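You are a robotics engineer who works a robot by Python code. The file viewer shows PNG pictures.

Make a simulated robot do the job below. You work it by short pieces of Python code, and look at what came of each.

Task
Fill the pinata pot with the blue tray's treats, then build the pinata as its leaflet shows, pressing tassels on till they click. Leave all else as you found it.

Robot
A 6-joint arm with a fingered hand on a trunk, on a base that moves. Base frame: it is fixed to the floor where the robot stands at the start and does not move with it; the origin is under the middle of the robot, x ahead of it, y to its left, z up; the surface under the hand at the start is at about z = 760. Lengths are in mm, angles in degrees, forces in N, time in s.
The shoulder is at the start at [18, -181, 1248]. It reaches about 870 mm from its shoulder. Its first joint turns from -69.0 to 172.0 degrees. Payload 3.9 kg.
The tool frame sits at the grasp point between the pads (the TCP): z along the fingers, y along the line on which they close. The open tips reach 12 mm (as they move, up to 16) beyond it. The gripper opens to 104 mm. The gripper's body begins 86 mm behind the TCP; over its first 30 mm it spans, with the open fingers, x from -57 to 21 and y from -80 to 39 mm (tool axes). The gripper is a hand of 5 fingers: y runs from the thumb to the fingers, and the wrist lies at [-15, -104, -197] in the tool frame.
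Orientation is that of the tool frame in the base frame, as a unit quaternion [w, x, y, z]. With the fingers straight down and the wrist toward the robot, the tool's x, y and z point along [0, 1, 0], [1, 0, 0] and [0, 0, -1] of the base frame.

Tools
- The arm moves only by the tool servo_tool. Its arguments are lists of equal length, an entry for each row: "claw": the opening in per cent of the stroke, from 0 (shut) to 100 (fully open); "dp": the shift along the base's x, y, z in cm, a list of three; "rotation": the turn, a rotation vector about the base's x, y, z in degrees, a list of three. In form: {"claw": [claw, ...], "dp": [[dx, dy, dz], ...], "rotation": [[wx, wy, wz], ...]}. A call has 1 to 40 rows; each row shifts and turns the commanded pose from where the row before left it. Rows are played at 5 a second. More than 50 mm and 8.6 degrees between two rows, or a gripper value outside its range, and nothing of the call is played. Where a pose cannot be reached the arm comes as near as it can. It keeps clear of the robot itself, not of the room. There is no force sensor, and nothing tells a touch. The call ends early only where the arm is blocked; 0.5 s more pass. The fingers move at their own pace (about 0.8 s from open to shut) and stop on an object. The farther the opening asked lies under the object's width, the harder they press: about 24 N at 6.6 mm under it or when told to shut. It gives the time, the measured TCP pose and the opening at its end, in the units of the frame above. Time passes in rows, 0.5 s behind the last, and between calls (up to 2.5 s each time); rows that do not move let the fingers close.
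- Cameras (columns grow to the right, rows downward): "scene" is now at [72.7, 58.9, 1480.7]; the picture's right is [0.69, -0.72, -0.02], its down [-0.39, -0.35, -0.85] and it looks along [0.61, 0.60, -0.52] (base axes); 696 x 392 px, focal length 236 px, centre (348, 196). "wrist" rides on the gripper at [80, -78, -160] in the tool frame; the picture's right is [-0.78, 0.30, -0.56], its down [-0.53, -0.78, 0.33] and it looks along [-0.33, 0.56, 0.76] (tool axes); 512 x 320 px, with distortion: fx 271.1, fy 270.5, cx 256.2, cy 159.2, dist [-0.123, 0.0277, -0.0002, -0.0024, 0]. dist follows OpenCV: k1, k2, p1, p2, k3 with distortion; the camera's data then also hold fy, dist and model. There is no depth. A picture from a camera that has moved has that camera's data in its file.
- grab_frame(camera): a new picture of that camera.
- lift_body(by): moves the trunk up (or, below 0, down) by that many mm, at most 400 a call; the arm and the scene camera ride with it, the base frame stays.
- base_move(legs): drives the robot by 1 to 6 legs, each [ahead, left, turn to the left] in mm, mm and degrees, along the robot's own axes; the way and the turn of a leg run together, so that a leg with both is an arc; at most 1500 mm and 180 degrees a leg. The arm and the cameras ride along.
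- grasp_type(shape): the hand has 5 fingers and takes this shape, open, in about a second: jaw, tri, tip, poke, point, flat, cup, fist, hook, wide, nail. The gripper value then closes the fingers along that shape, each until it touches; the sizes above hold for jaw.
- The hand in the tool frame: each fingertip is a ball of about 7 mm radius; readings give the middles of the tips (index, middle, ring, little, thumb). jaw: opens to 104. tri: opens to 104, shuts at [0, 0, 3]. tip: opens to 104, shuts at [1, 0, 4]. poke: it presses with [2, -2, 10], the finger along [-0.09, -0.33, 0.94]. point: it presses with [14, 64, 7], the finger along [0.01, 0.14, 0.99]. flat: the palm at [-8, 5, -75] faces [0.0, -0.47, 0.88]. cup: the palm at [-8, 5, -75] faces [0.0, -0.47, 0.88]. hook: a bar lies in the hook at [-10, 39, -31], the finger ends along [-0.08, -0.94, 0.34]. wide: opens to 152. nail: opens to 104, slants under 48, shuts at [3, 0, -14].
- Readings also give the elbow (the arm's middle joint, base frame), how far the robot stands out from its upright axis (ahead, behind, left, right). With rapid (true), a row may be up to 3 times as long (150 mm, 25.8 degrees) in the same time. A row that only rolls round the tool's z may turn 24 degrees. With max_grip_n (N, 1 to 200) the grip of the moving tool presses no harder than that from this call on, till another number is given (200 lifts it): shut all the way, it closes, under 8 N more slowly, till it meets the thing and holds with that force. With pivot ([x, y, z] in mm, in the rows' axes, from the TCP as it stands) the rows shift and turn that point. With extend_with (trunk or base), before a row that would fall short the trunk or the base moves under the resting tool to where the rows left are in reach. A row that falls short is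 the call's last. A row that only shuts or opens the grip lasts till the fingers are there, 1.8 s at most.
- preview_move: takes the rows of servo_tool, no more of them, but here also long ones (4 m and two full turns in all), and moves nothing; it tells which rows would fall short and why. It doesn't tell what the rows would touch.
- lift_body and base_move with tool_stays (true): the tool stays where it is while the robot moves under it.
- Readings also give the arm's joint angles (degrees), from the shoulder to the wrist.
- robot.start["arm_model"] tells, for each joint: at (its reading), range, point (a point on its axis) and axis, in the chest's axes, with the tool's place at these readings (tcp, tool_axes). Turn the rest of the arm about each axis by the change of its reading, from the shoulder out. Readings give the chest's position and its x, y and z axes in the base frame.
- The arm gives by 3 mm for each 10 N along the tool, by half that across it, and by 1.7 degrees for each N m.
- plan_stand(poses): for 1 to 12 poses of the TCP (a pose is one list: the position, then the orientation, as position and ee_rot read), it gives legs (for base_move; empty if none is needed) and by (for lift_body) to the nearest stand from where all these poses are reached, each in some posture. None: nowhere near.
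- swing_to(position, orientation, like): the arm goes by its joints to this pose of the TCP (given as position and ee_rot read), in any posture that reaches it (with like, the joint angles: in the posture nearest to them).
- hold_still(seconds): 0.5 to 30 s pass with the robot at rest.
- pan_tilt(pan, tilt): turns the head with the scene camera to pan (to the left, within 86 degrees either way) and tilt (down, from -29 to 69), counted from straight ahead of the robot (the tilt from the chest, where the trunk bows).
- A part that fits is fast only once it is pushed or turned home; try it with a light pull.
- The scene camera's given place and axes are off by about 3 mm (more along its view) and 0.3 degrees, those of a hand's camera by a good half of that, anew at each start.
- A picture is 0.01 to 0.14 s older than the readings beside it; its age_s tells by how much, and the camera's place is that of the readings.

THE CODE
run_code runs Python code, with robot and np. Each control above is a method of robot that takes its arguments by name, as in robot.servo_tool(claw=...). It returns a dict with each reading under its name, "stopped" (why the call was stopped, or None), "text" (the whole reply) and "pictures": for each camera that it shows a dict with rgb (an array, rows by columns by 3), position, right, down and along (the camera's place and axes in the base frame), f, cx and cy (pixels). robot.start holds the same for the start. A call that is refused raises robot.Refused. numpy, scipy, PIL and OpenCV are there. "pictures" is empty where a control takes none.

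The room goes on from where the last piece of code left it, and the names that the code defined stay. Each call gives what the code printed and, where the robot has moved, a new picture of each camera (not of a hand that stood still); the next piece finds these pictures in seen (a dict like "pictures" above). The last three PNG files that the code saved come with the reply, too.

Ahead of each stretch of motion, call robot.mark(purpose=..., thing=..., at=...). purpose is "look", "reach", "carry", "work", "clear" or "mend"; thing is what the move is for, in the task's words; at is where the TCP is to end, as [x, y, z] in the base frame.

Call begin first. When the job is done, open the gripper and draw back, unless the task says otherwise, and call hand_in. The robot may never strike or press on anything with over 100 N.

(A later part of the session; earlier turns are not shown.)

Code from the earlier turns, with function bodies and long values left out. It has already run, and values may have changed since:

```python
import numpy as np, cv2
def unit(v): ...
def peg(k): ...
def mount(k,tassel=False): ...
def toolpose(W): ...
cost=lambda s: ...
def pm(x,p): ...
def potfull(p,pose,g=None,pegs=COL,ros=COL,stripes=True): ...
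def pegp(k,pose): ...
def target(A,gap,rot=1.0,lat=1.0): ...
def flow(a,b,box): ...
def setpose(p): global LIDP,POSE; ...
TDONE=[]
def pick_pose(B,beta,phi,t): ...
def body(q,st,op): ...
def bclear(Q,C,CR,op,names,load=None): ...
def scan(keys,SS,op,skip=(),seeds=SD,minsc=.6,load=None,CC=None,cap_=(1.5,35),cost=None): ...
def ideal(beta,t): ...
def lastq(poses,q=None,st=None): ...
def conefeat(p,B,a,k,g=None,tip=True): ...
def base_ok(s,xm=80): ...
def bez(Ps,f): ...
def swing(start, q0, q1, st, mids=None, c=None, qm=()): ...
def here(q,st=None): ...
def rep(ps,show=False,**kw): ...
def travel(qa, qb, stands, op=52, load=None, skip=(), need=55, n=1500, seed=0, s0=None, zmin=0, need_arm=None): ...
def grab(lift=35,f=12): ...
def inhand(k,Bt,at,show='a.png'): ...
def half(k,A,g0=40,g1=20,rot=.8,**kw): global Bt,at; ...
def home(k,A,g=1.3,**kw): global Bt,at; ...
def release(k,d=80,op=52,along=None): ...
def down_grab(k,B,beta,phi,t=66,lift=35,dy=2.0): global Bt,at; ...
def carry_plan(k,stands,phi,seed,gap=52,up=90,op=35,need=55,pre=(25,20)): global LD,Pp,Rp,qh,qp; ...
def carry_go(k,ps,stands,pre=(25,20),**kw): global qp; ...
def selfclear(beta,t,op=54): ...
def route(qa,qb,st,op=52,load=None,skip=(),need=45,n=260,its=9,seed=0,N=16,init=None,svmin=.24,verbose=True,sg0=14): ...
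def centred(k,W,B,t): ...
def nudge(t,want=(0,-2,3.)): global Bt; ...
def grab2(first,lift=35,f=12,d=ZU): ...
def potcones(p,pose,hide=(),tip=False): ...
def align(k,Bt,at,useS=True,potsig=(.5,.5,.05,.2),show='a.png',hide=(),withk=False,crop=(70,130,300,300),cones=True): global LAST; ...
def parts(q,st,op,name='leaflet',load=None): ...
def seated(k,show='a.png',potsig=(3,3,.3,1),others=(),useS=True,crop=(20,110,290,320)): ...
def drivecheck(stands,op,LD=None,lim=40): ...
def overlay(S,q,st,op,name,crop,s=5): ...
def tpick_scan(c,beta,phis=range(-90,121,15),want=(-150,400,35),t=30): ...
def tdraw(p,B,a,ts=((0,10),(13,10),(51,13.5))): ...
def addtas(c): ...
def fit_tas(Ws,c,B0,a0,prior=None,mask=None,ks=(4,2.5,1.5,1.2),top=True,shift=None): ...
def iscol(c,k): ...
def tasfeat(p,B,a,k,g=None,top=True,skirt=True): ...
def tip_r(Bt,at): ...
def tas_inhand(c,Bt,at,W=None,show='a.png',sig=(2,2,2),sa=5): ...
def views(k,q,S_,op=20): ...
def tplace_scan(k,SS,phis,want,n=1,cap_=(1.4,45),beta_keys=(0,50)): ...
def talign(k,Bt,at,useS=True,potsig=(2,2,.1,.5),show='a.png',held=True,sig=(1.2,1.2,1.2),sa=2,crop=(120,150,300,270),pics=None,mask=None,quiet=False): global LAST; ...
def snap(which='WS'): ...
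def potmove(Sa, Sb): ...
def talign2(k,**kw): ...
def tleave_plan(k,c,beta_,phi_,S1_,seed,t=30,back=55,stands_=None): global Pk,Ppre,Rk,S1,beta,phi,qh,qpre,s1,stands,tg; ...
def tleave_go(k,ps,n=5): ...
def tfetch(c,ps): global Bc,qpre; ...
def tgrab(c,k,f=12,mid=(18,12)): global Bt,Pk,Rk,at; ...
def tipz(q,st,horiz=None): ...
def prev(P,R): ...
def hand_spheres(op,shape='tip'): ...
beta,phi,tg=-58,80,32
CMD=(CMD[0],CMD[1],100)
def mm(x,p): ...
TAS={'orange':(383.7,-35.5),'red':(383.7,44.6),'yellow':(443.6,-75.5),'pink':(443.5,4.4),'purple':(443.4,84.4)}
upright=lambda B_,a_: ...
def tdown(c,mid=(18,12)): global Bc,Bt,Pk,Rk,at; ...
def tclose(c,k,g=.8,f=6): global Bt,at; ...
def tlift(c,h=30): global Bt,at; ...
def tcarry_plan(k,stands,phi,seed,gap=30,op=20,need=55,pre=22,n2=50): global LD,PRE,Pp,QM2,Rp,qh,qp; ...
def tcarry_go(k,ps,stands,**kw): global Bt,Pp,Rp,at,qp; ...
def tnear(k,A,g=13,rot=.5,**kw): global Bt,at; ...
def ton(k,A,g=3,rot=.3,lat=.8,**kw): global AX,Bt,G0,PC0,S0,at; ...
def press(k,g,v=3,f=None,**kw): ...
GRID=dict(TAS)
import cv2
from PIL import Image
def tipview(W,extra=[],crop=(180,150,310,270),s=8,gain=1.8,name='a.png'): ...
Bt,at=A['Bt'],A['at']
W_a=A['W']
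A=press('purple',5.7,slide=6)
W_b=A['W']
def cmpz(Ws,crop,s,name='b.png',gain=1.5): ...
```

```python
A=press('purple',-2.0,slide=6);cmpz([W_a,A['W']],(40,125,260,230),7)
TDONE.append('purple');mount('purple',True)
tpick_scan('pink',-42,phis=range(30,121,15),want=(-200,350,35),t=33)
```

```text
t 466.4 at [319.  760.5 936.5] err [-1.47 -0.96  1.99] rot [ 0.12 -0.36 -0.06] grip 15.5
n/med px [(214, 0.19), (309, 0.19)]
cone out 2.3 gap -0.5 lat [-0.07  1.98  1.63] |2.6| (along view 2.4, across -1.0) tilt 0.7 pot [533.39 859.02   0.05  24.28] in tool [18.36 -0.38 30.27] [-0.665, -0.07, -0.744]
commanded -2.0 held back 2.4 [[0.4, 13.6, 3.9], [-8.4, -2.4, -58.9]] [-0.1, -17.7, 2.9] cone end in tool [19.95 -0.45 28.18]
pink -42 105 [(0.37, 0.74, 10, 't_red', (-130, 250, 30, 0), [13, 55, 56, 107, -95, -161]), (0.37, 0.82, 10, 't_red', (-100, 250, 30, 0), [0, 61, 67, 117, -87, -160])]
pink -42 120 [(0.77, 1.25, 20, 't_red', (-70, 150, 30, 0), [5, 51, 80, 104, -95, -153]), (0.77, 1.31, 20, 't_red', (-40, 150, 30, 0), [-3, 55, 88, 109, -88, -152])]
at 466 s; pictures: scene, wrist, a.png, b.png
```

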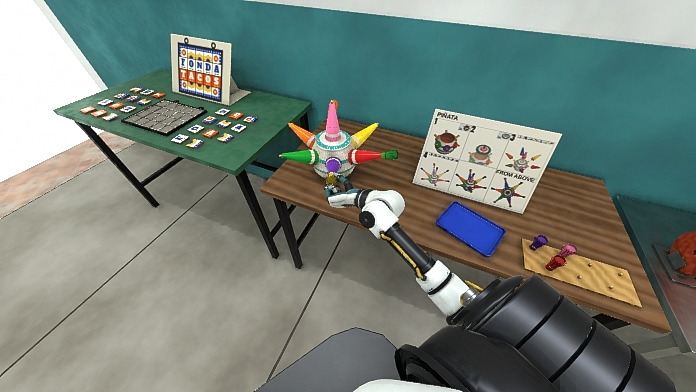

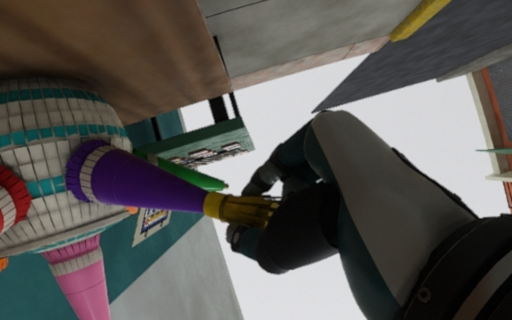

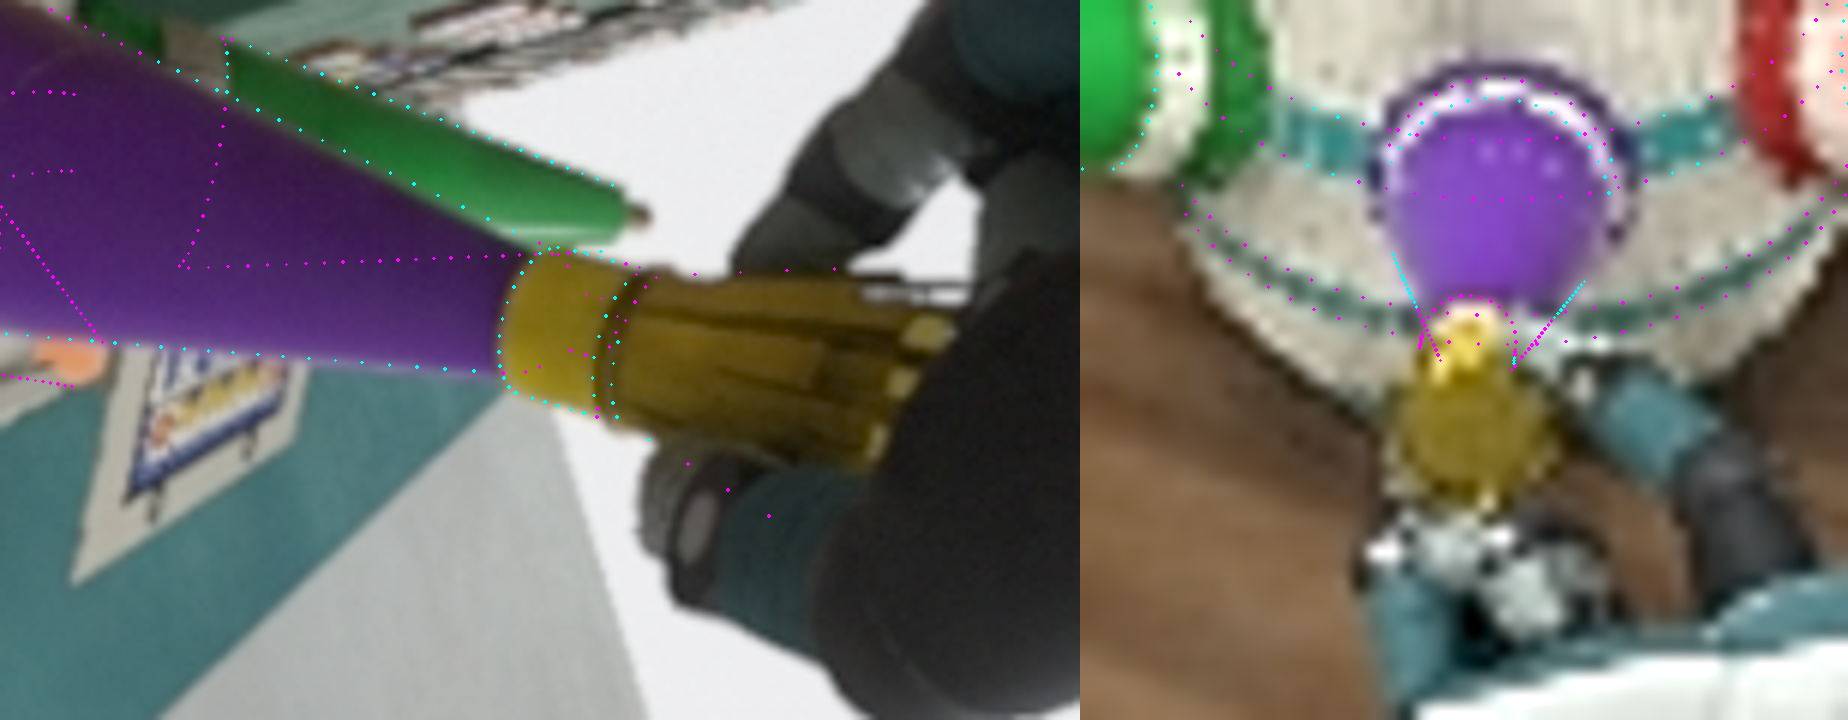

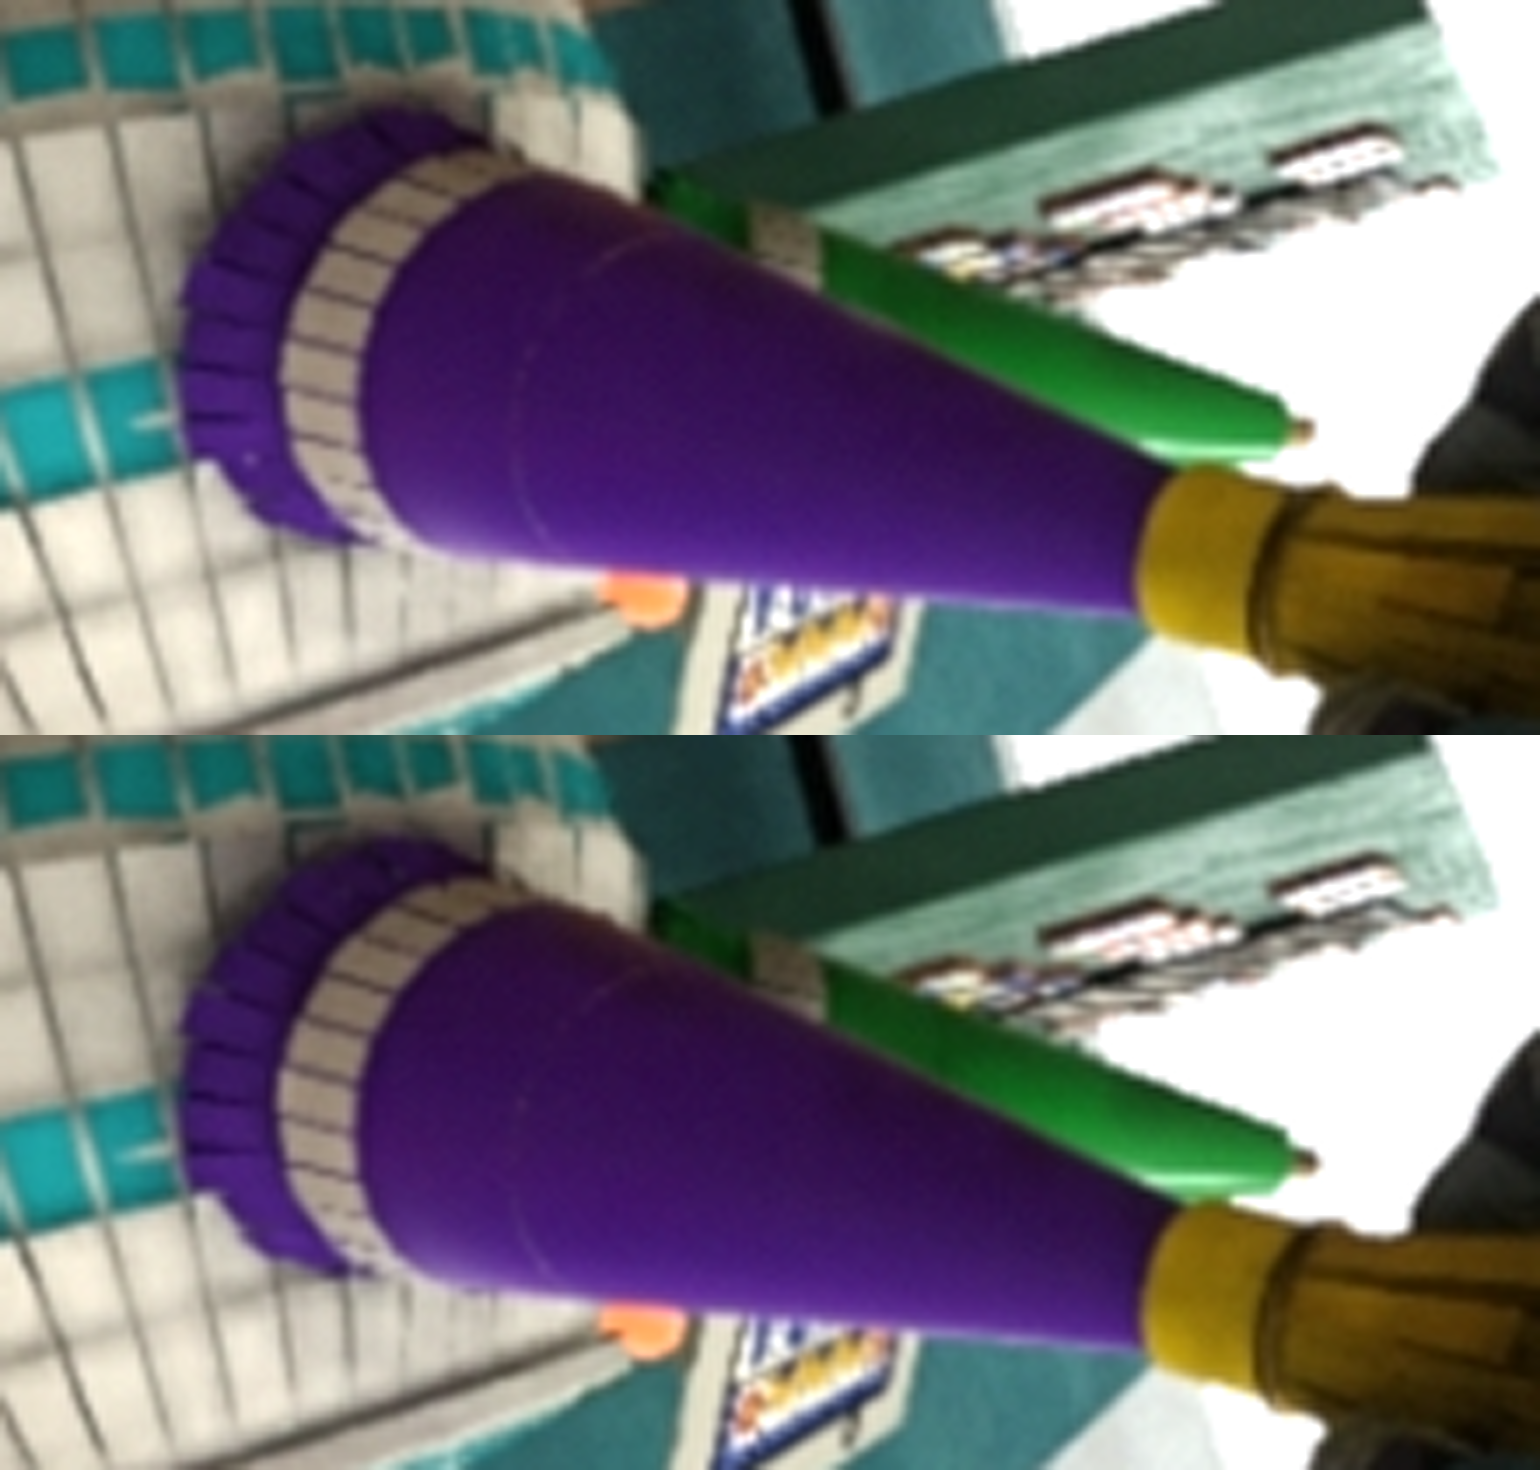

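```python
for c in ('pink','purple','red'):
    for b in (-30,-45,-58):
        tpick_scan(c,b,phis=range(-90,136,15),want=(-200,350,35),t=33)
```

```text
-130, 450, 10, 0), [41, 10, 41, -39, -85, 54])]
purple -30 -75 [(0.98, 1.47, 30, 'table', (-220, 400, 30, 0), [33, 27, 47, -24, -82, 50]), (0.97, 1.44, 30, 'table', (-220, 450, 30, 0), [31, 31, 45, -20, -78, 49])]
purple -30 -60 [(0.99, 1.66, 30, 'table', (-220, 350, 30, 0), [26, 23, 61, -25, -80, 41]), (0.98, 1.66, 30, 'table', (-250, 350, 30, 0), [33, 23, 48, -27, -74, 41])]
purple -30 -45 [(0.99, 1.84, 30, 'table', (-190, 350, 30, 0), [12, 26, 80, -19, -77, 32]), (0.99, 1.66, 30, 'table', (-220, 350, 40, 0), [1, 41, 81, -5, -77, 44])]
purple -30 -30 [(0.99, 2.32, 27, 't_red', (-190, 350, 30, 0), [4, 31, 87, -11, -68, 23]), (0.99, 2.35, 27, 't_red', (-220, 350, 30, 0), [10, 30, 80, -11, -65, 20])]
purple -30 -15 [(0.77, 1.86, 19, 't_red', (-190, 350, 30, 0), [-3, 37, 93, -2, -58, 15]), (0.77, 2.17, 19, 't_red', (-220, 350, 30, 0), [4, 35, 86, -1, -56, 10])]
purple -30 0 [(0.39, 1.12, 10, 't_red', (-190, 350, 30, 0), [-10, 44, 95, 10, -47, 5]), (0.39, 1.64, 10, 't_red', (-220, 350, 30, 0), [-2, 41, 89, 12, -47, -2])]
purple -30 60 [(0.46, 1.1, 11, 't_red', (-220, 350, 30, 0), [4, 58, 71, 99, -54, -105]), (0.46, 0.8, 11, 't_red', (-190, 300, 30, 0), [-5, 59, 87, 92, -45, -92])]
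purple -30 75 [(0.42, 1.09, 10, 't_pink', (-190, 350, 30, 0), [5, 59, 68, 106, -66, -121]), (0.42, 1.2, 10, 't_pink', (-220, 350, 30, 0), [18, 54, 56, 97, -74, -125])]
purple -30 90 [(0.37, 1.04, 9, 't_pink', (-190, 350, 30, 0), [22, 53, 51, 96, -87, -138]), (0.36, 1.15, 9, 't_pink', (-160, 350, 30, 0), [7, 59, 64, 106, -79, -134])]
purple -30 105 [(0.47, 0.91, 12, 't_pink', (-160, 350, 30, 0), [25, 52, 48, 91, -98, -149]), (0.47, 0.71, 12, 't_pink', (-190, 300, 30, 0), [36, 45, 41, 80, -99, -149])]
purple -30 120 [(0.41, 0.98, 10, 't_red', (-160, 300, 40, 0), [12, 59, 52, 101, -99, -156]), (0.41, 0.63, 10, 't_red', (-130, 350, 40, 0), [-2, 66, 55, 114, -95, -162])]
purple -45 -90 [(0.86, 1.31, 30, 'table', (-100, 450, 10, 0), [36, 7, 43, -49, -87, 43]), (0.75, 1.15, 30, 'table', (-100, 400, 10, 0), [37, 3, 43, -53, -90, 46])]
purple -45 -75 [(0.98, 1.4, 30, 'table', (-190, 400, 30, 0), [27, 23, 51, -35, -84, 40]), (0.97, 1.58, 30, 'table', (-190, 450, 30, 0), [25, 28, 51, -30, -81, 39])]
purple -45 -60 [(0.99, 1.72, 30, 'table', (-190, 350, 30, 0), [20, 19, 64, -38, -80, 31]), (0.99, 1.94, 30, 'table', (-220, 350, 30, 0), [27, 19, 54, -39, -76, 32])]
purple -45 -45 [(0.99, 2.23, 30, 'table', (-190, 350, 30, 0), [11, 22, 76, -34, -71, 22]), (0.99, 1.78, 30, 'table', (-190, 350, 40, 0), [-3, 35, 84, -21, -78, 34])]
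purple -45 -30 [(0.97, 2.35, 24, 't_red', (-190, 350, 30, 0), [3, 26, 85, -27, -62, 15]), (0.97, 1.65, 24, 't_red', (-220, 350, 40, 0), [-8, 40, 85, -17, -64, 29])]
purple -45 -15 [(0.67, 2.1, 17, 't_red', (-190, 350, 30, 0), [-6, 32, 91, -18, -50, 8]), (0.67, 2.02, 17, 't_red', (-220, 350, 30, 0), [0, 31, 84, -17, -48, 5])]
purple -58 -90 [(0.86, 1.32, 30, 'table', (-70, 450, 10, 0), [32, 5, 44, -59, -88, 38]), (0.81, 1.21, 30, 'table', (-130, 450, 20, 0), [38, 15, 30, -52, -86, 43])]
purple -58 -75 [(0.99, 1.47, 30, 'table', (-190, 350, 30, 0), [34, 15, 37, -52, -84, 39]), (0.98, 1.53, 30, 'table', (-190, 400, 30, 0), [31, 20, 40, -48, -81, 37])]
purple -58 -60 [(0.99, 2.03, 30, 'table', (-190, 350, 30, 0), [21, 16, 57, -51, -77, 29]), (0.99, 1.45, 30, 'table', (-190, 350, 40, 0), [9, 27, 67, -38, -84, 32])]
purple -58 -45 [(0.99, 2.03, 30, 'table', (-190, 350, 40, 0), [-2, 30, 78, -37, -75, 29]), (0.99, 2.27, 30, 'table', (-190, 350, 30, 0), [11, 18, 70, -48, -67, 21])]
purple -58 -30 [(0.92, 2.1, 23, 't_red', (-190, 350, 30, 0), [1, 22, 80, -44, -55, 15]), (0.92, 2.02, 23, 't_red', (-190, 350, 40, 0), [-13, 35, 87, -35, -63, 28])]
purple -58 -15 [(0.65, 1.67, 16, 't_red', (-190, 350, 30, 0), [-7, 28, 86, -38, -42, 12]), (0.65, 1.01, 16, 't_red', (-190, 350, 40, 0), [-24, 42, 91, -36, -50, 33])]
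red -30 -60 [(0.42, 1.02, 10, 't_purple', (-190, 350, 30, 0), [4, 30, 88, -16, -89, 45]), (0.42, 0.8, 10, 't_purple', (-220, 350, 40, 0), [-9, 46, 90, 1, -89, 61])]
red -30 15 [(0.7, 1.22, 18, 't_purple', (-280, 300, 30, 0), [-5, 47, 91, 29, -39, -19]), (0.69, 1.02, 18, 't_purple', (-220, 250, 30, 0), [-13, 42, 104, 15, -45, -8])]
red -30 30 [(0.97, 1.43, 26, 't_purple', (-310, 300, 30, 0), [2, 50, 82, 57, -39, -54]), (0.96, 1.53, 26, 't_purple', (-280, 250, 30, 0), [-2, 45, 92, 44, -41, -42])]
red -30 45 [(0.96, 1.4, 30, 'table', (-310, 300, 30, 0), [6, 53, 75, 80, -46, -83]), (0.96, 1.74, 30, 'table', (-310, 250, 30, 0), [9, 47, 79, 69, -48, -75])]
red -30 60 [(0.97, 1.44, 30, 'table', (-220, 350, 20, 0), [7, 53, 78, 92, -60, -105]), (0.97, 1.41, 30, 'table', (-310, 300, 30, 0), [16, 52, 62, 91, -61, -108])]
red -30 75 [(0.97, 1.41, 30, 'table', (-190, 350, 20, 0), [8, 54, 74, 99, -72, -120]), (0.97, 1.52, 30, 'table', (-220, 350, 20, 0), [19, 49, 64, 92, -78, -123])]
red -30 90 [(0.92, 1.36, 23, 't_pink', (-220, 250, 30, 0), [7, 55, 74, 101, -75, -125]), (0.92, 1.37, 23, 't_pink', (-190, 350, 20, 0), [21, 49, 61, 92, -91, -136])]
red -30 105 [(0.58, 1.01, 14, 't_pink', (-190, 350, 30, 0), [14, 58, 53, 101, -96, -151]), (0.57, 1.24, 14, 't_pink', (-190, 300, 30, 0), [9, 57, 64, 103, -90, -143])]
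red -45 0 [(0.67, 1.02, 17, 't_purple', (-220, 300, 30, 0), [-18, 39, 99, -13, -39, 6]), (0.67, 1.42, 17, 't_purple', (-250, 300, 30, 0), [-12, 38, 94, -9, -38, 0])]
red -45 15 [(0.95, 1.56, 24, 't_purple', (-280, 250, 30, 0), [-5, 36, 92, 10, -33, -28]), (0.95, 1.59, 24, 't_purple', (-310, 250, 30, 0), [1, 35, 86, 15, -33, -35])]
red -45 30 [(0.96, 1.42, 30, 't_purple', (-220, 300, 20, 0), [-8, 41, 99, 47, -32, -67]), (0.96, 1.51, 30, 't_purple', (-250, 200, 30, 0), [-9, 36, 100, 26, -32, -48])]
red -45 45 [(0.96, 1.4, 30, 'table', (-340, 300, 30, 0), [10, 52, 66, 95, -41, -115]), (0.96, 1.44, 30, 'table', (-280, 200, 30, 0), [-3, 44, 93, 64, -34, -83])]
red -45 60 [(0.96, 1.52, 30, 'table', (-310, 250, 30, 0), [10, 51, 69, 100, -52, -126]), (0.96, 1.58, 30, 'table', (-250, 350, 20, 0), [13, 50, 65, 103, -62, -134])]
red -45 75 [(0.96, 1.47, 28, 't_pink', (-280, 250, 30, 0), [13, 52, 62, 106, -68, -141]), (0.96, 1.48, 28, 't_pink', (-190, 300, 20, 0), [4, 53, 77, 107, -67, -139])]
red -45 90 [(0.81, 1.37, 21, 't_pink', (-220, 250, 30, 0), [7, 56, 66, 113, -77, -150]), (0.81, 1.22, 21, 't_pink', (-250, 250, 30, 0), [19, 51, 54, 104, -84, -153])]
red -45 105 [(0.45, 0.83, 11, 't_pink', (-190, 250, 30, 0), [12, 53, 61, 108, -92, -159]), (0.44, 0.9, 11, 't_pink', (-160, 250, 30, 0), [1, 58, 71, 116, -85, -158])]
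red -58 -15 [(0.52, 1.4, 13, 't_purple', (-190, 350, 30, 0), [-23, 36, 95, -40, -44, 25]), (0.52, 1.64, 13, 't_purple', (-220, 350, 30, 0), [-17, 35, 90, -38, -42, 21])]
red -58 0 [(0.85, 1.27, 22, 't_purple', (-190, 250, 30, 0), [-19, 25, 99, -40, -34, 5]), (0.85, 1.25, 22, 't_purple', (-220, 250, 30, 0), [-14, 26, 95, -36, -33, 2])]
red -58 15 [(0.94, 1.53, 26, 't_purple', (-190, 300, 10, 0), [-3, 17, 99, 21, -29, -74]), (0.94, 1.53, 26, 't_purple', (-220, 300, 10, 0), [2, 17, 94, 24, -30, -77])]
red -58 30 [(0.94, 1.41, 30, 'table', (-250, 350, 10, 0), [9, 33, 83, 72, -35, -114]), (0.94, 1.52, 30, 'table', (-190, 200, 20, 0), [-10, 21, 106, 29, -28, -78])]
red -58 45 [(0.95, 1.59, 30, 'table', (-220, 350, 10, 0), [8, 41, 79, 97, -47, -136]), (0.95, 1.48, 30, 'table', (-310, 300, 20, 0), [15, 41, 67, 97, -44, -137])]
red -58 60 [(0.96, 1.41, 30, 'table', (-250, 300, 20, 0), [9, 48, 68, 112, -56, -151]), (0.95, 1.41, 30, 'table', (-310, 200, 30, 0), [8, 47, 70, 109, -46, -144])]
red -58 75 [(0.95, 1.55, 27, 't_pink', (-250, 150, 30, 0), [4, 47, 78, 111, -55, -148]), (0.95, 1.45, 27, 't_pink', (-280, 150, 30, 0), [13, 44, 68, 107, -61, -150])]
red -58 90 [(0.74, 1.31, 19, 't_pink', (-220, 100, 30, 0), [11, 41, 75, 105, -71, -152]), (0.73, 1.42, 19, 't_pink', (-190, 100, 30, 0), [3, 44, 84, 108, -66, -151])]
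red -58 105 [(0.38, 0.75, 10, 't_pink', (-190, 100, 30, 0), [16, 40, 68, 103, -88, -161]), (0.38, 0.97, 11, 't_pink', (-130, 100, 30, 0), [1, 45, 86, 110, -77, -157])]
at 466 s; pictures: none, as the robot has not moved
```

```python
Bt,at=np.array([20.,-1.5,28.5]),unit(np.array([-.67,0,-.74]))
mount('pink',True)
SSy=[(x,y,h,0) for x in range(-120,81,40) for y in range(400,851,50) for h in range(20,101,10) if base_ok((x,y))]
print('yellow');tplace_scan('yellow',SSy,range(-90,121,30),(0,500,55),n=1)
SSg=[(x,y,h,0) for x in range(-400,1,40) for y in range(500,1151,50) for h in range(20,111,10) if base_ok((x,y))]
print('green');tplace_scan('green',SSg,range(-150,121,30),(-200,600,60),n=1)
mount('pink',False)
SSp=[(x,y,h,0) for x in range(-320,81,40) for y in range(400,951,50) for h in range(10,101,10) if base_ok((x,y))]
print('pink');tplace_scan('pink',SSp,range(-60,151,30),(-150,550,50),n=1)
```

```text
yellow
30 (0.97, 1.61, 94, 'leaflet', (80, 500, 60, 0), [32, 43, 81, 55, -90, 20]) free [22, 51] between 32 scene-axis 96 dist 783
60 (0.62, 1.26, 30, 'leaflet', (80, 400, 70, 0), [10, 60, 89, 74, -47, 11]) free [27, 51] between 7 scene-axis 93 dist 814
green
-150 (0.96, 1.51, 73, 'table', (-240, 700, 70, 0), [28, 7, 40, -110, -86, 32]) free [14, 32] between 119 scene-axis 51 dist 778
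-120 (0.97, 1.43, 115, 'pegs', (-320, 700, 60, 0), [26, 6, 51, -105, -51, 6]) free [7, 25] between 85 scene-axis 50 dist 832
-90 (0.96, 1.45, 115, 'pegs', (-360, 700, 60, 0), [23, 10, 69, -57, -38, -55]) free [3, 22] between 53 scene-axis 49 dist 862
-60 (0.97, 1.47, 115, 'pegs', (-360, 650, 60, 0), [35, 8, 70, -22, -59, -106]) free [4, 19] between 22 scene-axis 53 dist 877
-30 (0.97, 1.41, 115, 'pegs', (-320, 650, 60, 0), [43, 7, 71, -10, -88, -130]) free [14, 3] between 6 scene-axis 54 dist 848
0 (0.72, 1.11, 115, 'pegs', (-200, 650, 90, 0), [-33, 114, 111, 92, -59, -81]) free [16, 33] between 30 scene-axis 54 dist 776
30 (0.62, 1.05, 115, 'pegs', (-80, 550, 110, 0), [-41, 120, 91, 132, -73, -111]) free [16, 27] between 58 scene-axis 63 dist 755
pink
-60 (0.79, 1.25, 114, 'pot', (-240, 850, 70, 0), [-33, 116, 77, 77, -92, 72]) free [11, 30] between 80 scene-axis 62 dist 798
-30 (0.97, 1.41, 114, 'pot', (-200, 700, 50, 0), [65, 8, 49, -47, -92, 7]) free [9, 31] between 66 scene-axis 60 dist 762
0 (0.99, 1.5, 114, 'pot', (-200, 600, 50, 0), [63, 3, 56, -37, -78, -13]) free [10, 31] between 44 scene-axis 61 dist 785
30 (1.0, 1.42, 114, 'pot', (-160, 550, 50, 0), [55, 1, 77, -15, -78, -41]) free [13, 9] between 19 scene-axis 60 dist 770
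60 (1.0, 1.78, 114, 'pot', (-160, 550, 50, 0), [52, 14, 86, 22, -83, -64]) free [8, 12] between 11 scene-axis 60 dist 770
90 (0.99, 1.39, 114, 'pot', (-160, 550, 50, 0), [58, 24, 74, 55, -90, -90]) free [19, 38] between 41 scene-axis 60 dist 770
120 (0.96, 1.51, 114, 'pot', (40, 650, 50, 0), [31, 51, 118, 101, -87, -84]) free [-3, 14] between 72 scene-axis 50 dist 586
150 (0.88, 1.35, 114, 'pot', (80, 550, 70, 0), [27, 68, 106, 122, -89, -106]) free [0, 17] between 92 scene-axis 50 dist 595
at 466 s; pictures: none, as the robot has not moved
```

```python
ps=tleave_plan('purple','red',-40,58,(-235,340,22,0),[8,52,72,98,-58,-120],t=33)
```

```text
qk [   2.   56.   77.  103.  -53. -121.] [0.43] {'table': (31, 0, 'hand'), 't_purple': (43, 0, 'hand'), 't_pink': (35, 0, 'hand'), 't_red': (-2, 0, 'hand')}
qpre [ -11.   73.   89.  119.  -41. -117.] [0.25] {'t_red': (35, 0, 'hand')}
travel [  -8.   67.   98.  108.  -40. -125.] cost 503 clear 61 sv 0.28 here [381. 618. 884.] there [371. 106. 882.]
drive {'t_purple': (66, 'hand'), 't_red': (56, 'hand')} maxx -232 legs 786 tcp end [371.04 106.48 881.82]
route cost 356 len 356 sv 0.28 clear [24. 36. 50. 61. 67. 68. 68. 68. 69. 69. 69. 71. 74. 79. 89. 98.]
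rows 13 ikerr 0.0001 margin 21 maxdq 10 qend [  -8.   67.   98.  108.  -40. -125.] clear {'c_purple': (-2, 0, 'hand')}
  sv min 0.28 j2 min 28
[-2, 4, 7, 23, 37, 59, 63, 64]
rows 6 ikerr 0.0000 margin 45 maxdq 3 qend [ -11.   73.   89.  119.  -41. -117.] clear {'t_red': (34, 4, 'hand')}
  sv min 0.25 j2 min 68
at 466 s; pictures: none, as the robot has not moved
```

```python
ps=tleave_go('purple',ps)
```

```text
t 469.4 at [293.  707.4 913.1] err [-0.93 -1.03  0.07] rot [ 0.08 -0.07 -0.28] grip 45.3
n/med px [(210, 0.19), (346, 0.21)]
cone out 2.5 gap 1.2 lat [ 0.01 -1.54 -1.37] |2.1| (along view -1.9, across 0.8) tilt 1.2 pot [534.69 859.68   0.01  24.26] in tool [-7.49 -7.49 83.51] [-0.576, 0.036, -0.817]
at 469 s; pictures: scene, wrist, a.png
```

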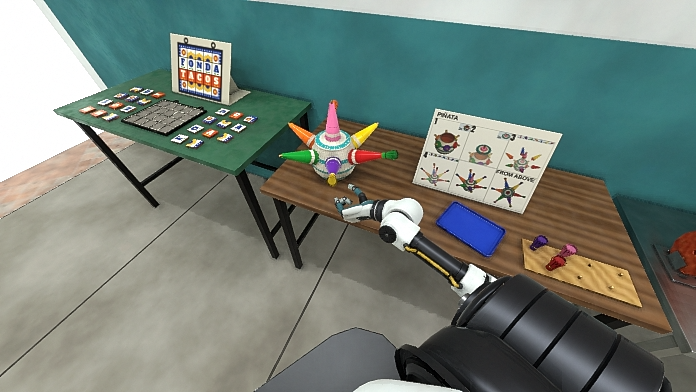

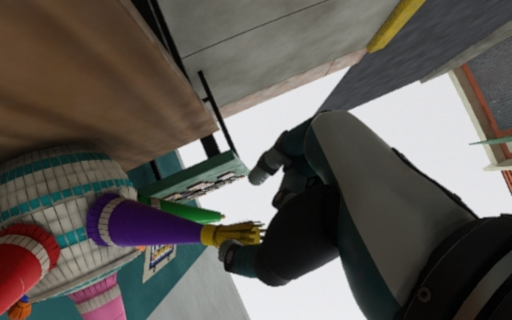

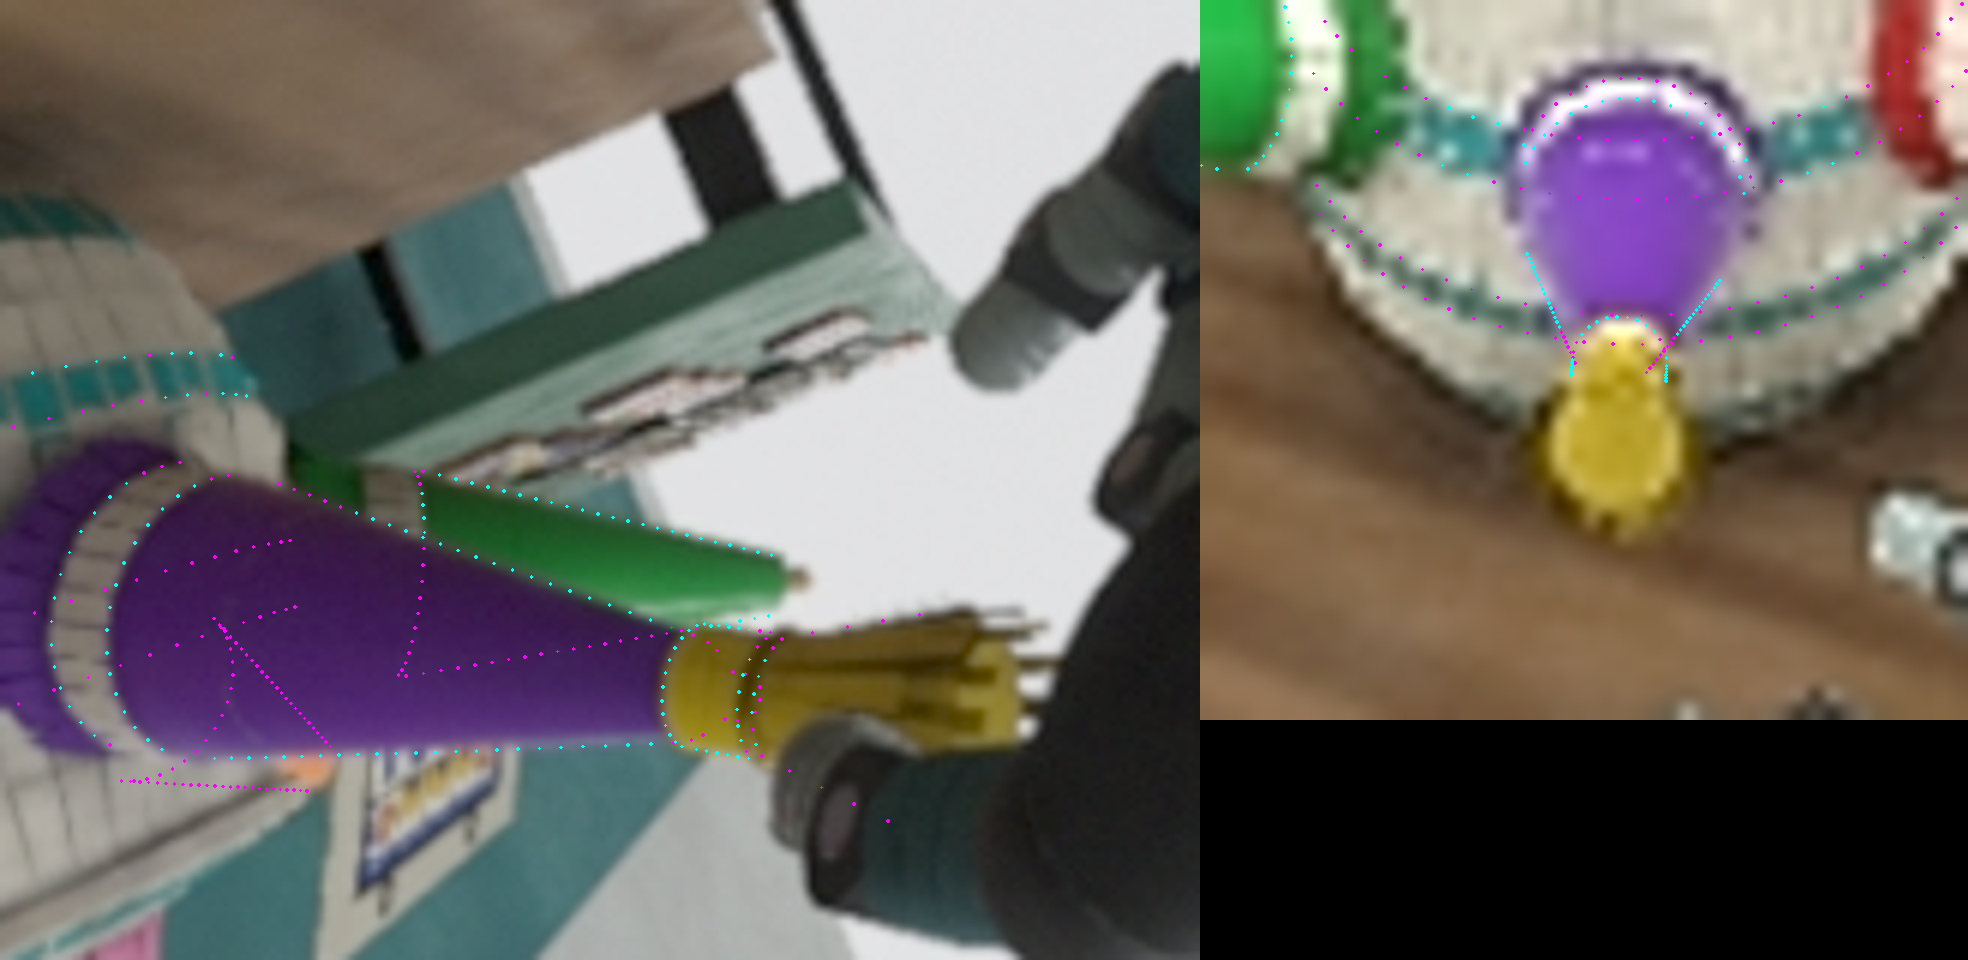

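```python
tfetch('red',ps);print(TAS['red'],GRID['red'])
```

```text
t 471.5 at [374.7 620.9 885.2] err [-0.3   0.45  0.12] rot [ 0.35 -0.2   0.04] grip 45.3
drive clear {'table': 114, 'c_red': 95, 'c_purple': 104, 't_purple': 73, 't_red': 64, 't_pink': 100}
base [-237.1, 337.7, 22.6] tcp [368.4, 116.3, 886.4] t 473.7 grip 45.3
rows 6 ikerr 0.0001 margin 43 maxdq 3 qend [ -12.   74.   89.  121.  -40. -119.] clear {'t_red': (34, 4, 'hand')}
  sv min 0.24 j2 min 69
t 475.8 at [364.9  39.9 862.2] err [ 0.91 -1.77 -0.95] rot [0.01 0.11 0.21] grip 45.3
n/med px [(43, 0.09)]
red [382.65  45.05 766.34] [0.62 0.4  0.57 0.37 0.44]
(np.float64(382.6497907562347), np.float64(45.051721325210465)) (383.7, 44.6)
at 476 s; pictures: scene, wrist, a.png
```

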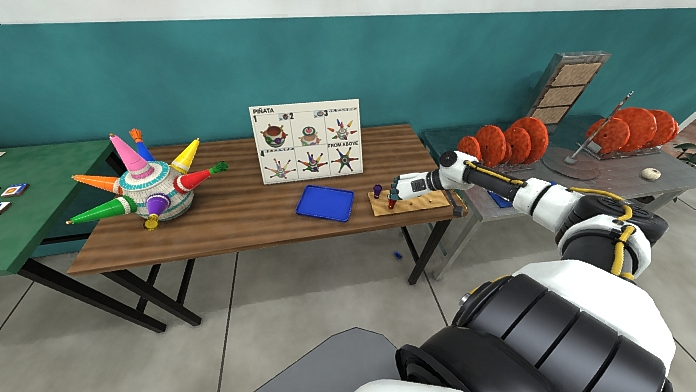

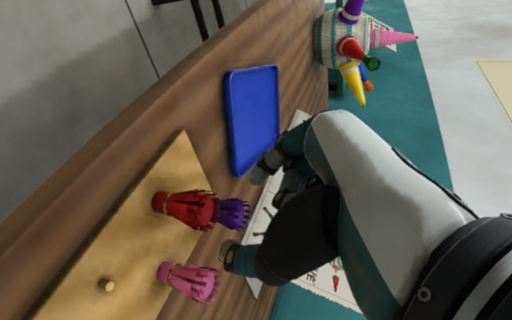

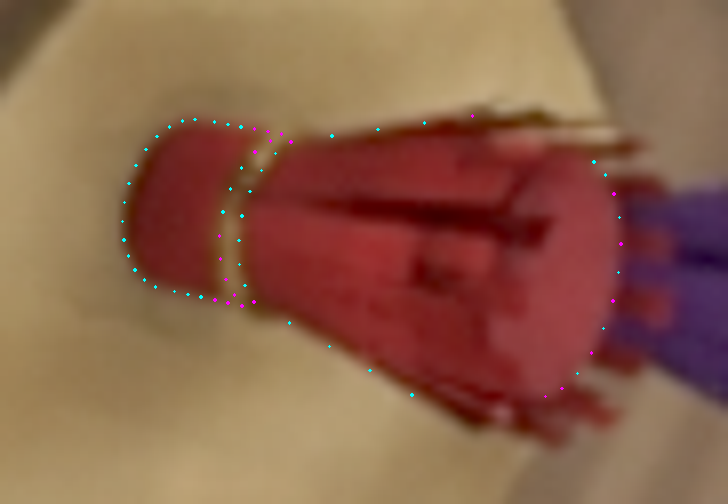

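```python
S_floor2=seen['scene']
TAS['red']=(383.4,44.6);tdown('red');W=snap('W');print(toolpose(W)[0]-CMD[0])
tipview(W,[((0,-1,3.3),(255,255,255))]+[(Bt+t*at,(0,255,255)) for t in (0,12,22,33,45)],name='a.png')
```

```text
rows 5 ikerr 0.0002 margin 47 maxdq 6 qend [   2.   56.   76.  104.  -52. -121.] clear {'table': (31, 4, 'hand'), 't_purple': (43, 4, 'hand'), 't_pink': (35, 4, 'hand'), 't_red': (-2, 4, 'hand')}
  sv min 0.27 j2 min 56
t 477.2 at [381.8  44.1 801.2] err [ 0.45 -1.21 -0.5 ] rot [0.01 0.11 0.21] grip 45.3
n/med px [(38, 0.17)]
[383.52  45.17 766.87] [0.62 0.42 0.45] off centre: across 1.3, y -1.4, along 1.2 by command [-0. -1.  3.]
[-1.61  1.72 -0.49]
at 477 s; pictures: scene, wrist, a.png
```

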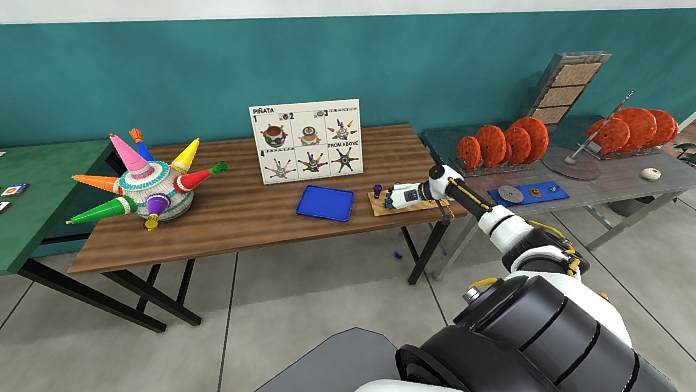

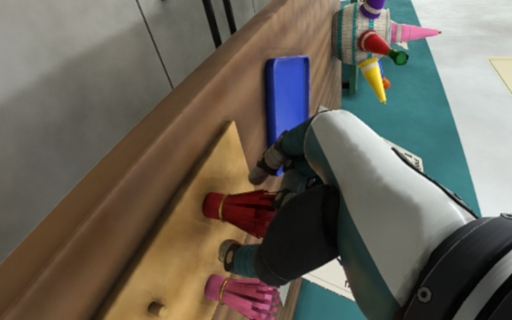

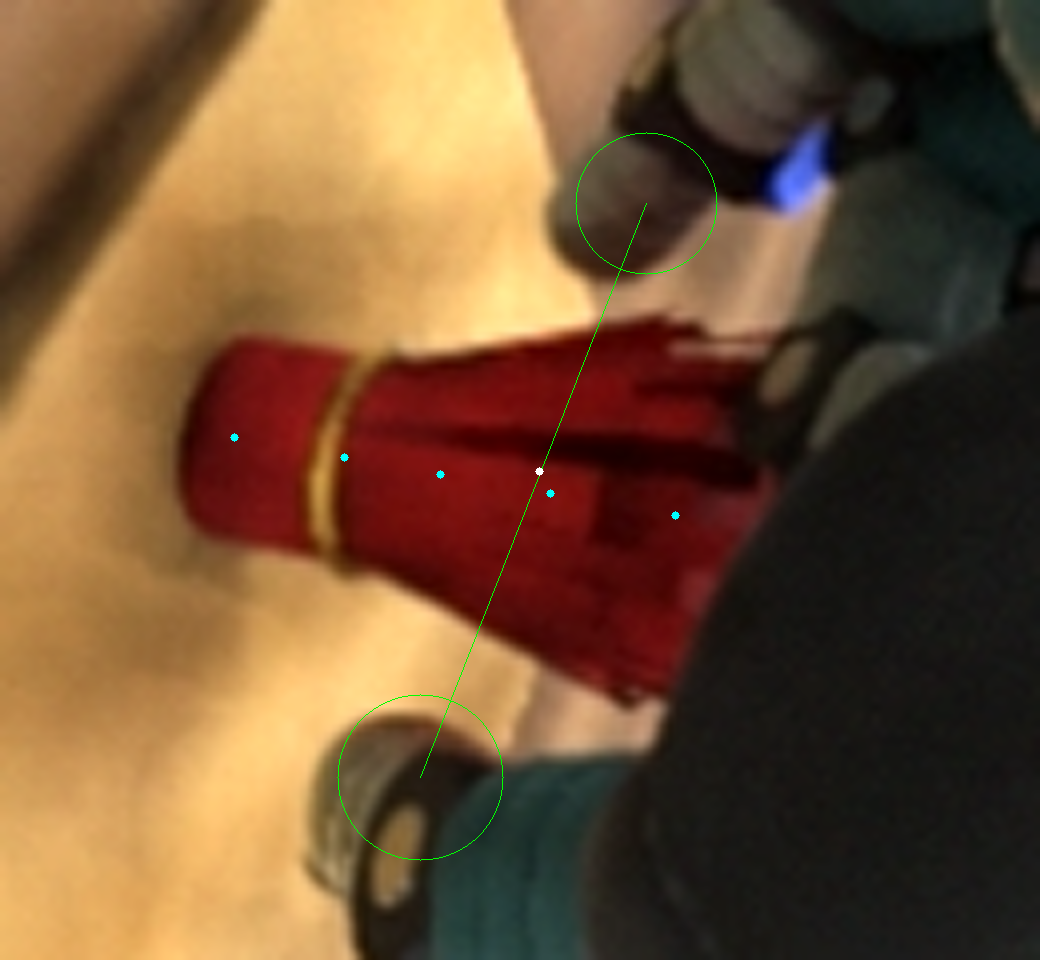

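```python
W=tclose('red','pink',g=.45);tipview(W,[((0,-1,3.3),(255,255,255))],name='b.png')
```

```text
t 479.0 at [381.8  43.9 801.2] err [ 0.45 -1.41 -0.5 ] rot [0.01 0.11 0.21] grip 13.7
[[0.0, 11.7, 4.6], [-8.6, -3.7, -51.9], [-25.5, -6.0, -60.6], [-36.1, -8.2, -66.0], [0.2, -19.7, 3.0]]
at 479 s; pictures: scene, wrist, b.png
```

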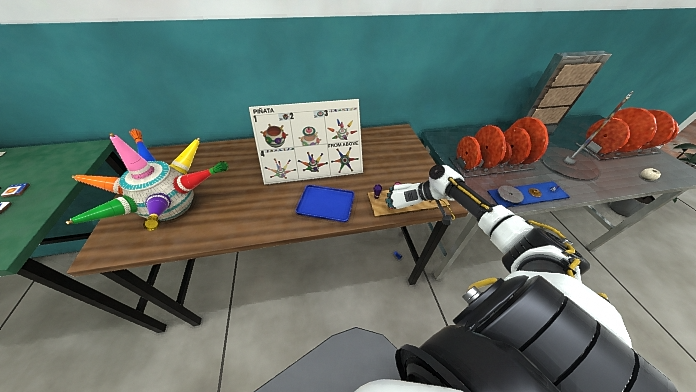

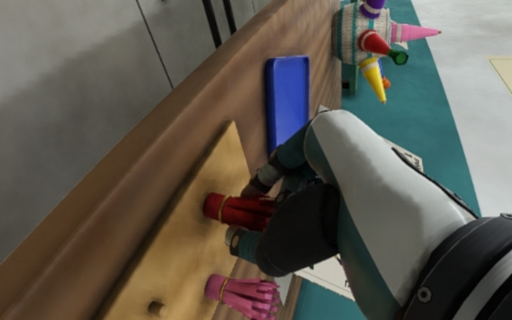

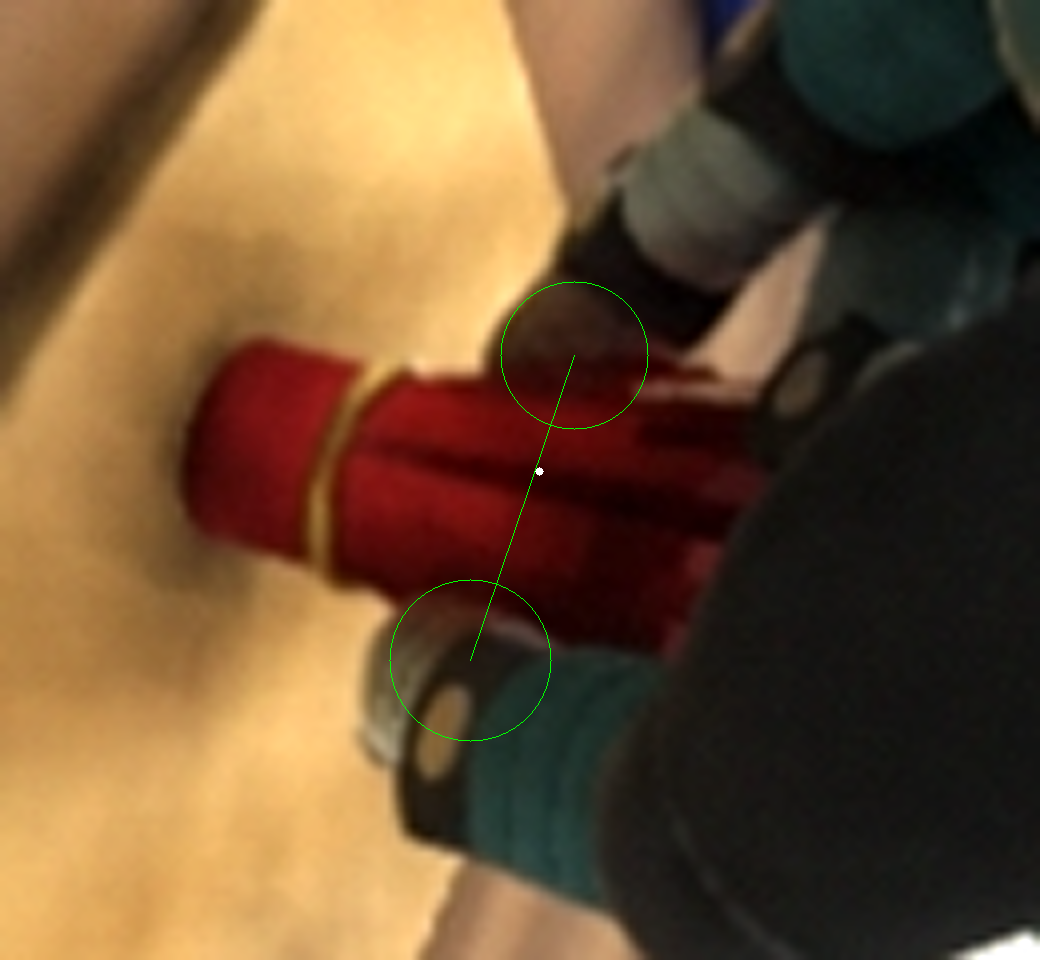

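```python
Bt,at=Bt,unit(at+np.array([0,-.07,0]))
tlift('red');print(Bt,at,Bt+tg*at)
```

```text
t 480.5 at [381.7  43.  832. ] err [ 0.35 -2.31  0.3 ] rot [0.01 0.11 0.21] grip 13.3
[[0.3, 11.3, 4.4], [-8.0, -1.9, -59.1], [-25.5, -3.6, -65.9], [-37.2, -6.0, -70.4], [-1.2, -19.6, 2.6]]
n/med px [(38, 0.09)]
in tool [17.94 -3.06 28.87] [-0.622, -0.064, -0.78] turned 1.4 grasp [-0.72 -4.99  5.45] sd [0.69 0.46 0.47 0.9  0.98] tips t,r (array([29.1, 84.7, 33.5]), array([ 9.3, 28.2,  7.5]))
[17.94 -3.06 28.87] [-0.62 -0.06 -0.78] [-2.59 -5.18  3.11]
at 481 s; pictures: scene, wrist, a.png
```

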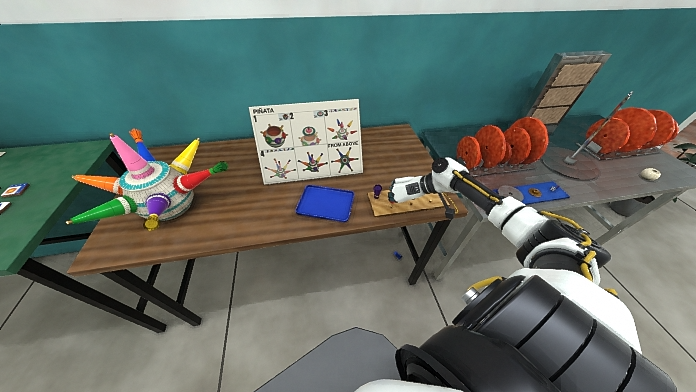

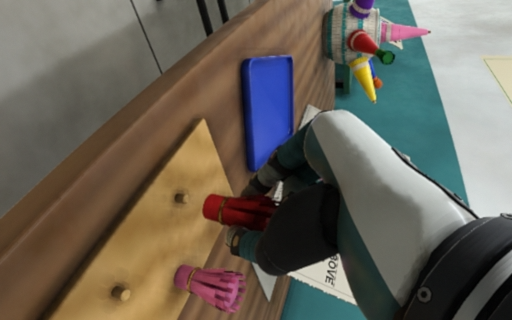

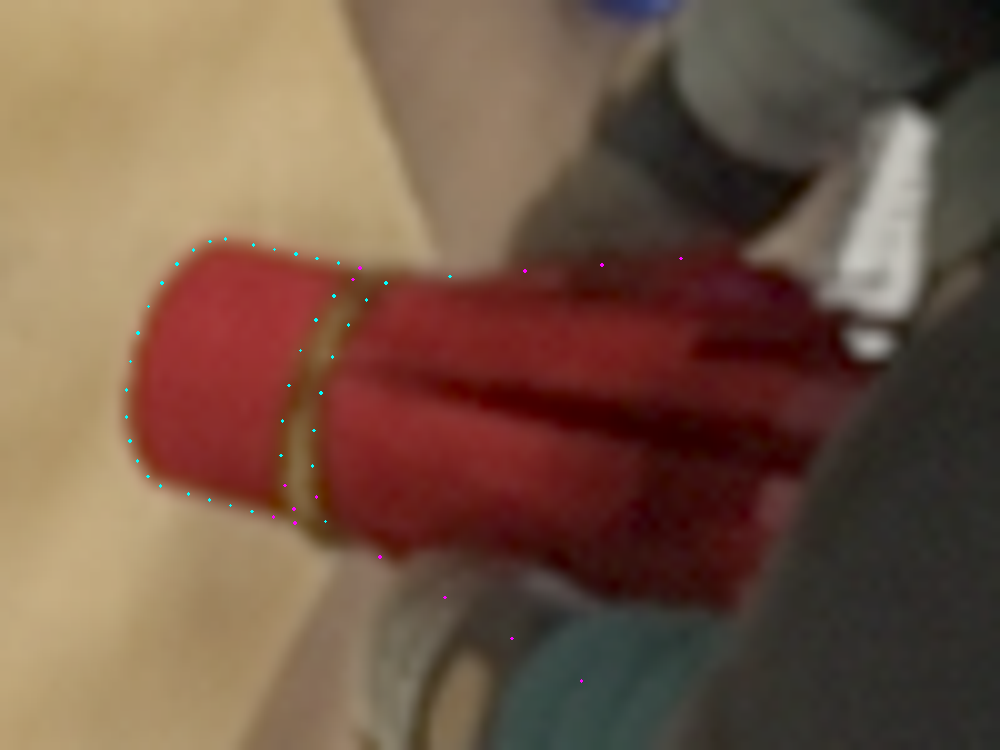

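```python
tplace_scan('pink',SSp,range(75,151,15),(-100,550,45),n=2)
```

```text
75 (0.98, 1.55, 112, 'pot', (-160, 550, 40, 0), [65, 3, 65, 29, -87, -84]) free [18, 29] between 23 scene-axis 61 dist 774
75 (0.98, 1.39, 112, 'pot', (-120, 500, 50, 0), [58, 8, 78, 27, -90, -75]) free [18, 23] between 19 scene-axis 60 dist 760
90 (0.98, 1.42, 112, 'pot', (-160, 550, 40, 0), [71, 7, 55, 41, -91, -99]) free [20, 38] between 38 scene-axis 61 dist 774
90 (0.97, 1.5, 112, 'pot', (-160, 500, 50, 0), [69, 15, 58, 42, -89, -95]) free [20, 38] between 35 scene-axis 61 dist 790
105 (0.96, 1.49, 112, 'pot', (-80, 600, 60, 0), [34, 57, 102, 88, -85, -80]) free [9, 27] between 57 scene-axis 57 dist 690
105 (0.94, 1.58, 112, 'pot', (-80, 500, 70, 0), [36, 57, 96, 81, -83, -78]) free [17, 34] between 50 scene-axis 59 dist 728
120 (0.95, 1.4, 112, 'pot', (0, 700, 50, 0), [29, 62, 114, 107, -87, -90]) free [-5, 12] between 77 scene-axis 51 dist 601
120 (0.95, 1.47, 112, 'pot', (0, 600, 60, 0), [30, 60, 112, 100, -85, -84]) free [1, 18] between 68 scene-axis 53 dist 630
135 (0.86, 1.29, 112, 'pot', (80, 700, 50, 0), [28, 62, 122, 116, -90, -93]) free [-8, 5] between 89 scene-axis 46 dist 544
135 (0.83, 1.3, 112, 'pot', (0, 450, 80, 0), [31, 68, 93, 106, -87, -99]) free [4, 22] between 73 scene-axis 57 dist 696
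150 (0.66, 1.03, 112, 'pot', (80, 650, 60, 0), [27, 68, 115, 123, -93, -105]) free [-5, 11] between 100 scene-axis 47 dist 558
150 (0.65, 1.02, 112, 'pot', (80, 550, 70, 0), [30, 65, 109, 116, -93, -101]) free [-4, 12] between 90 scene-axis 50 dist 595
at 481 s; pictures: none, as the robot has not moved
```

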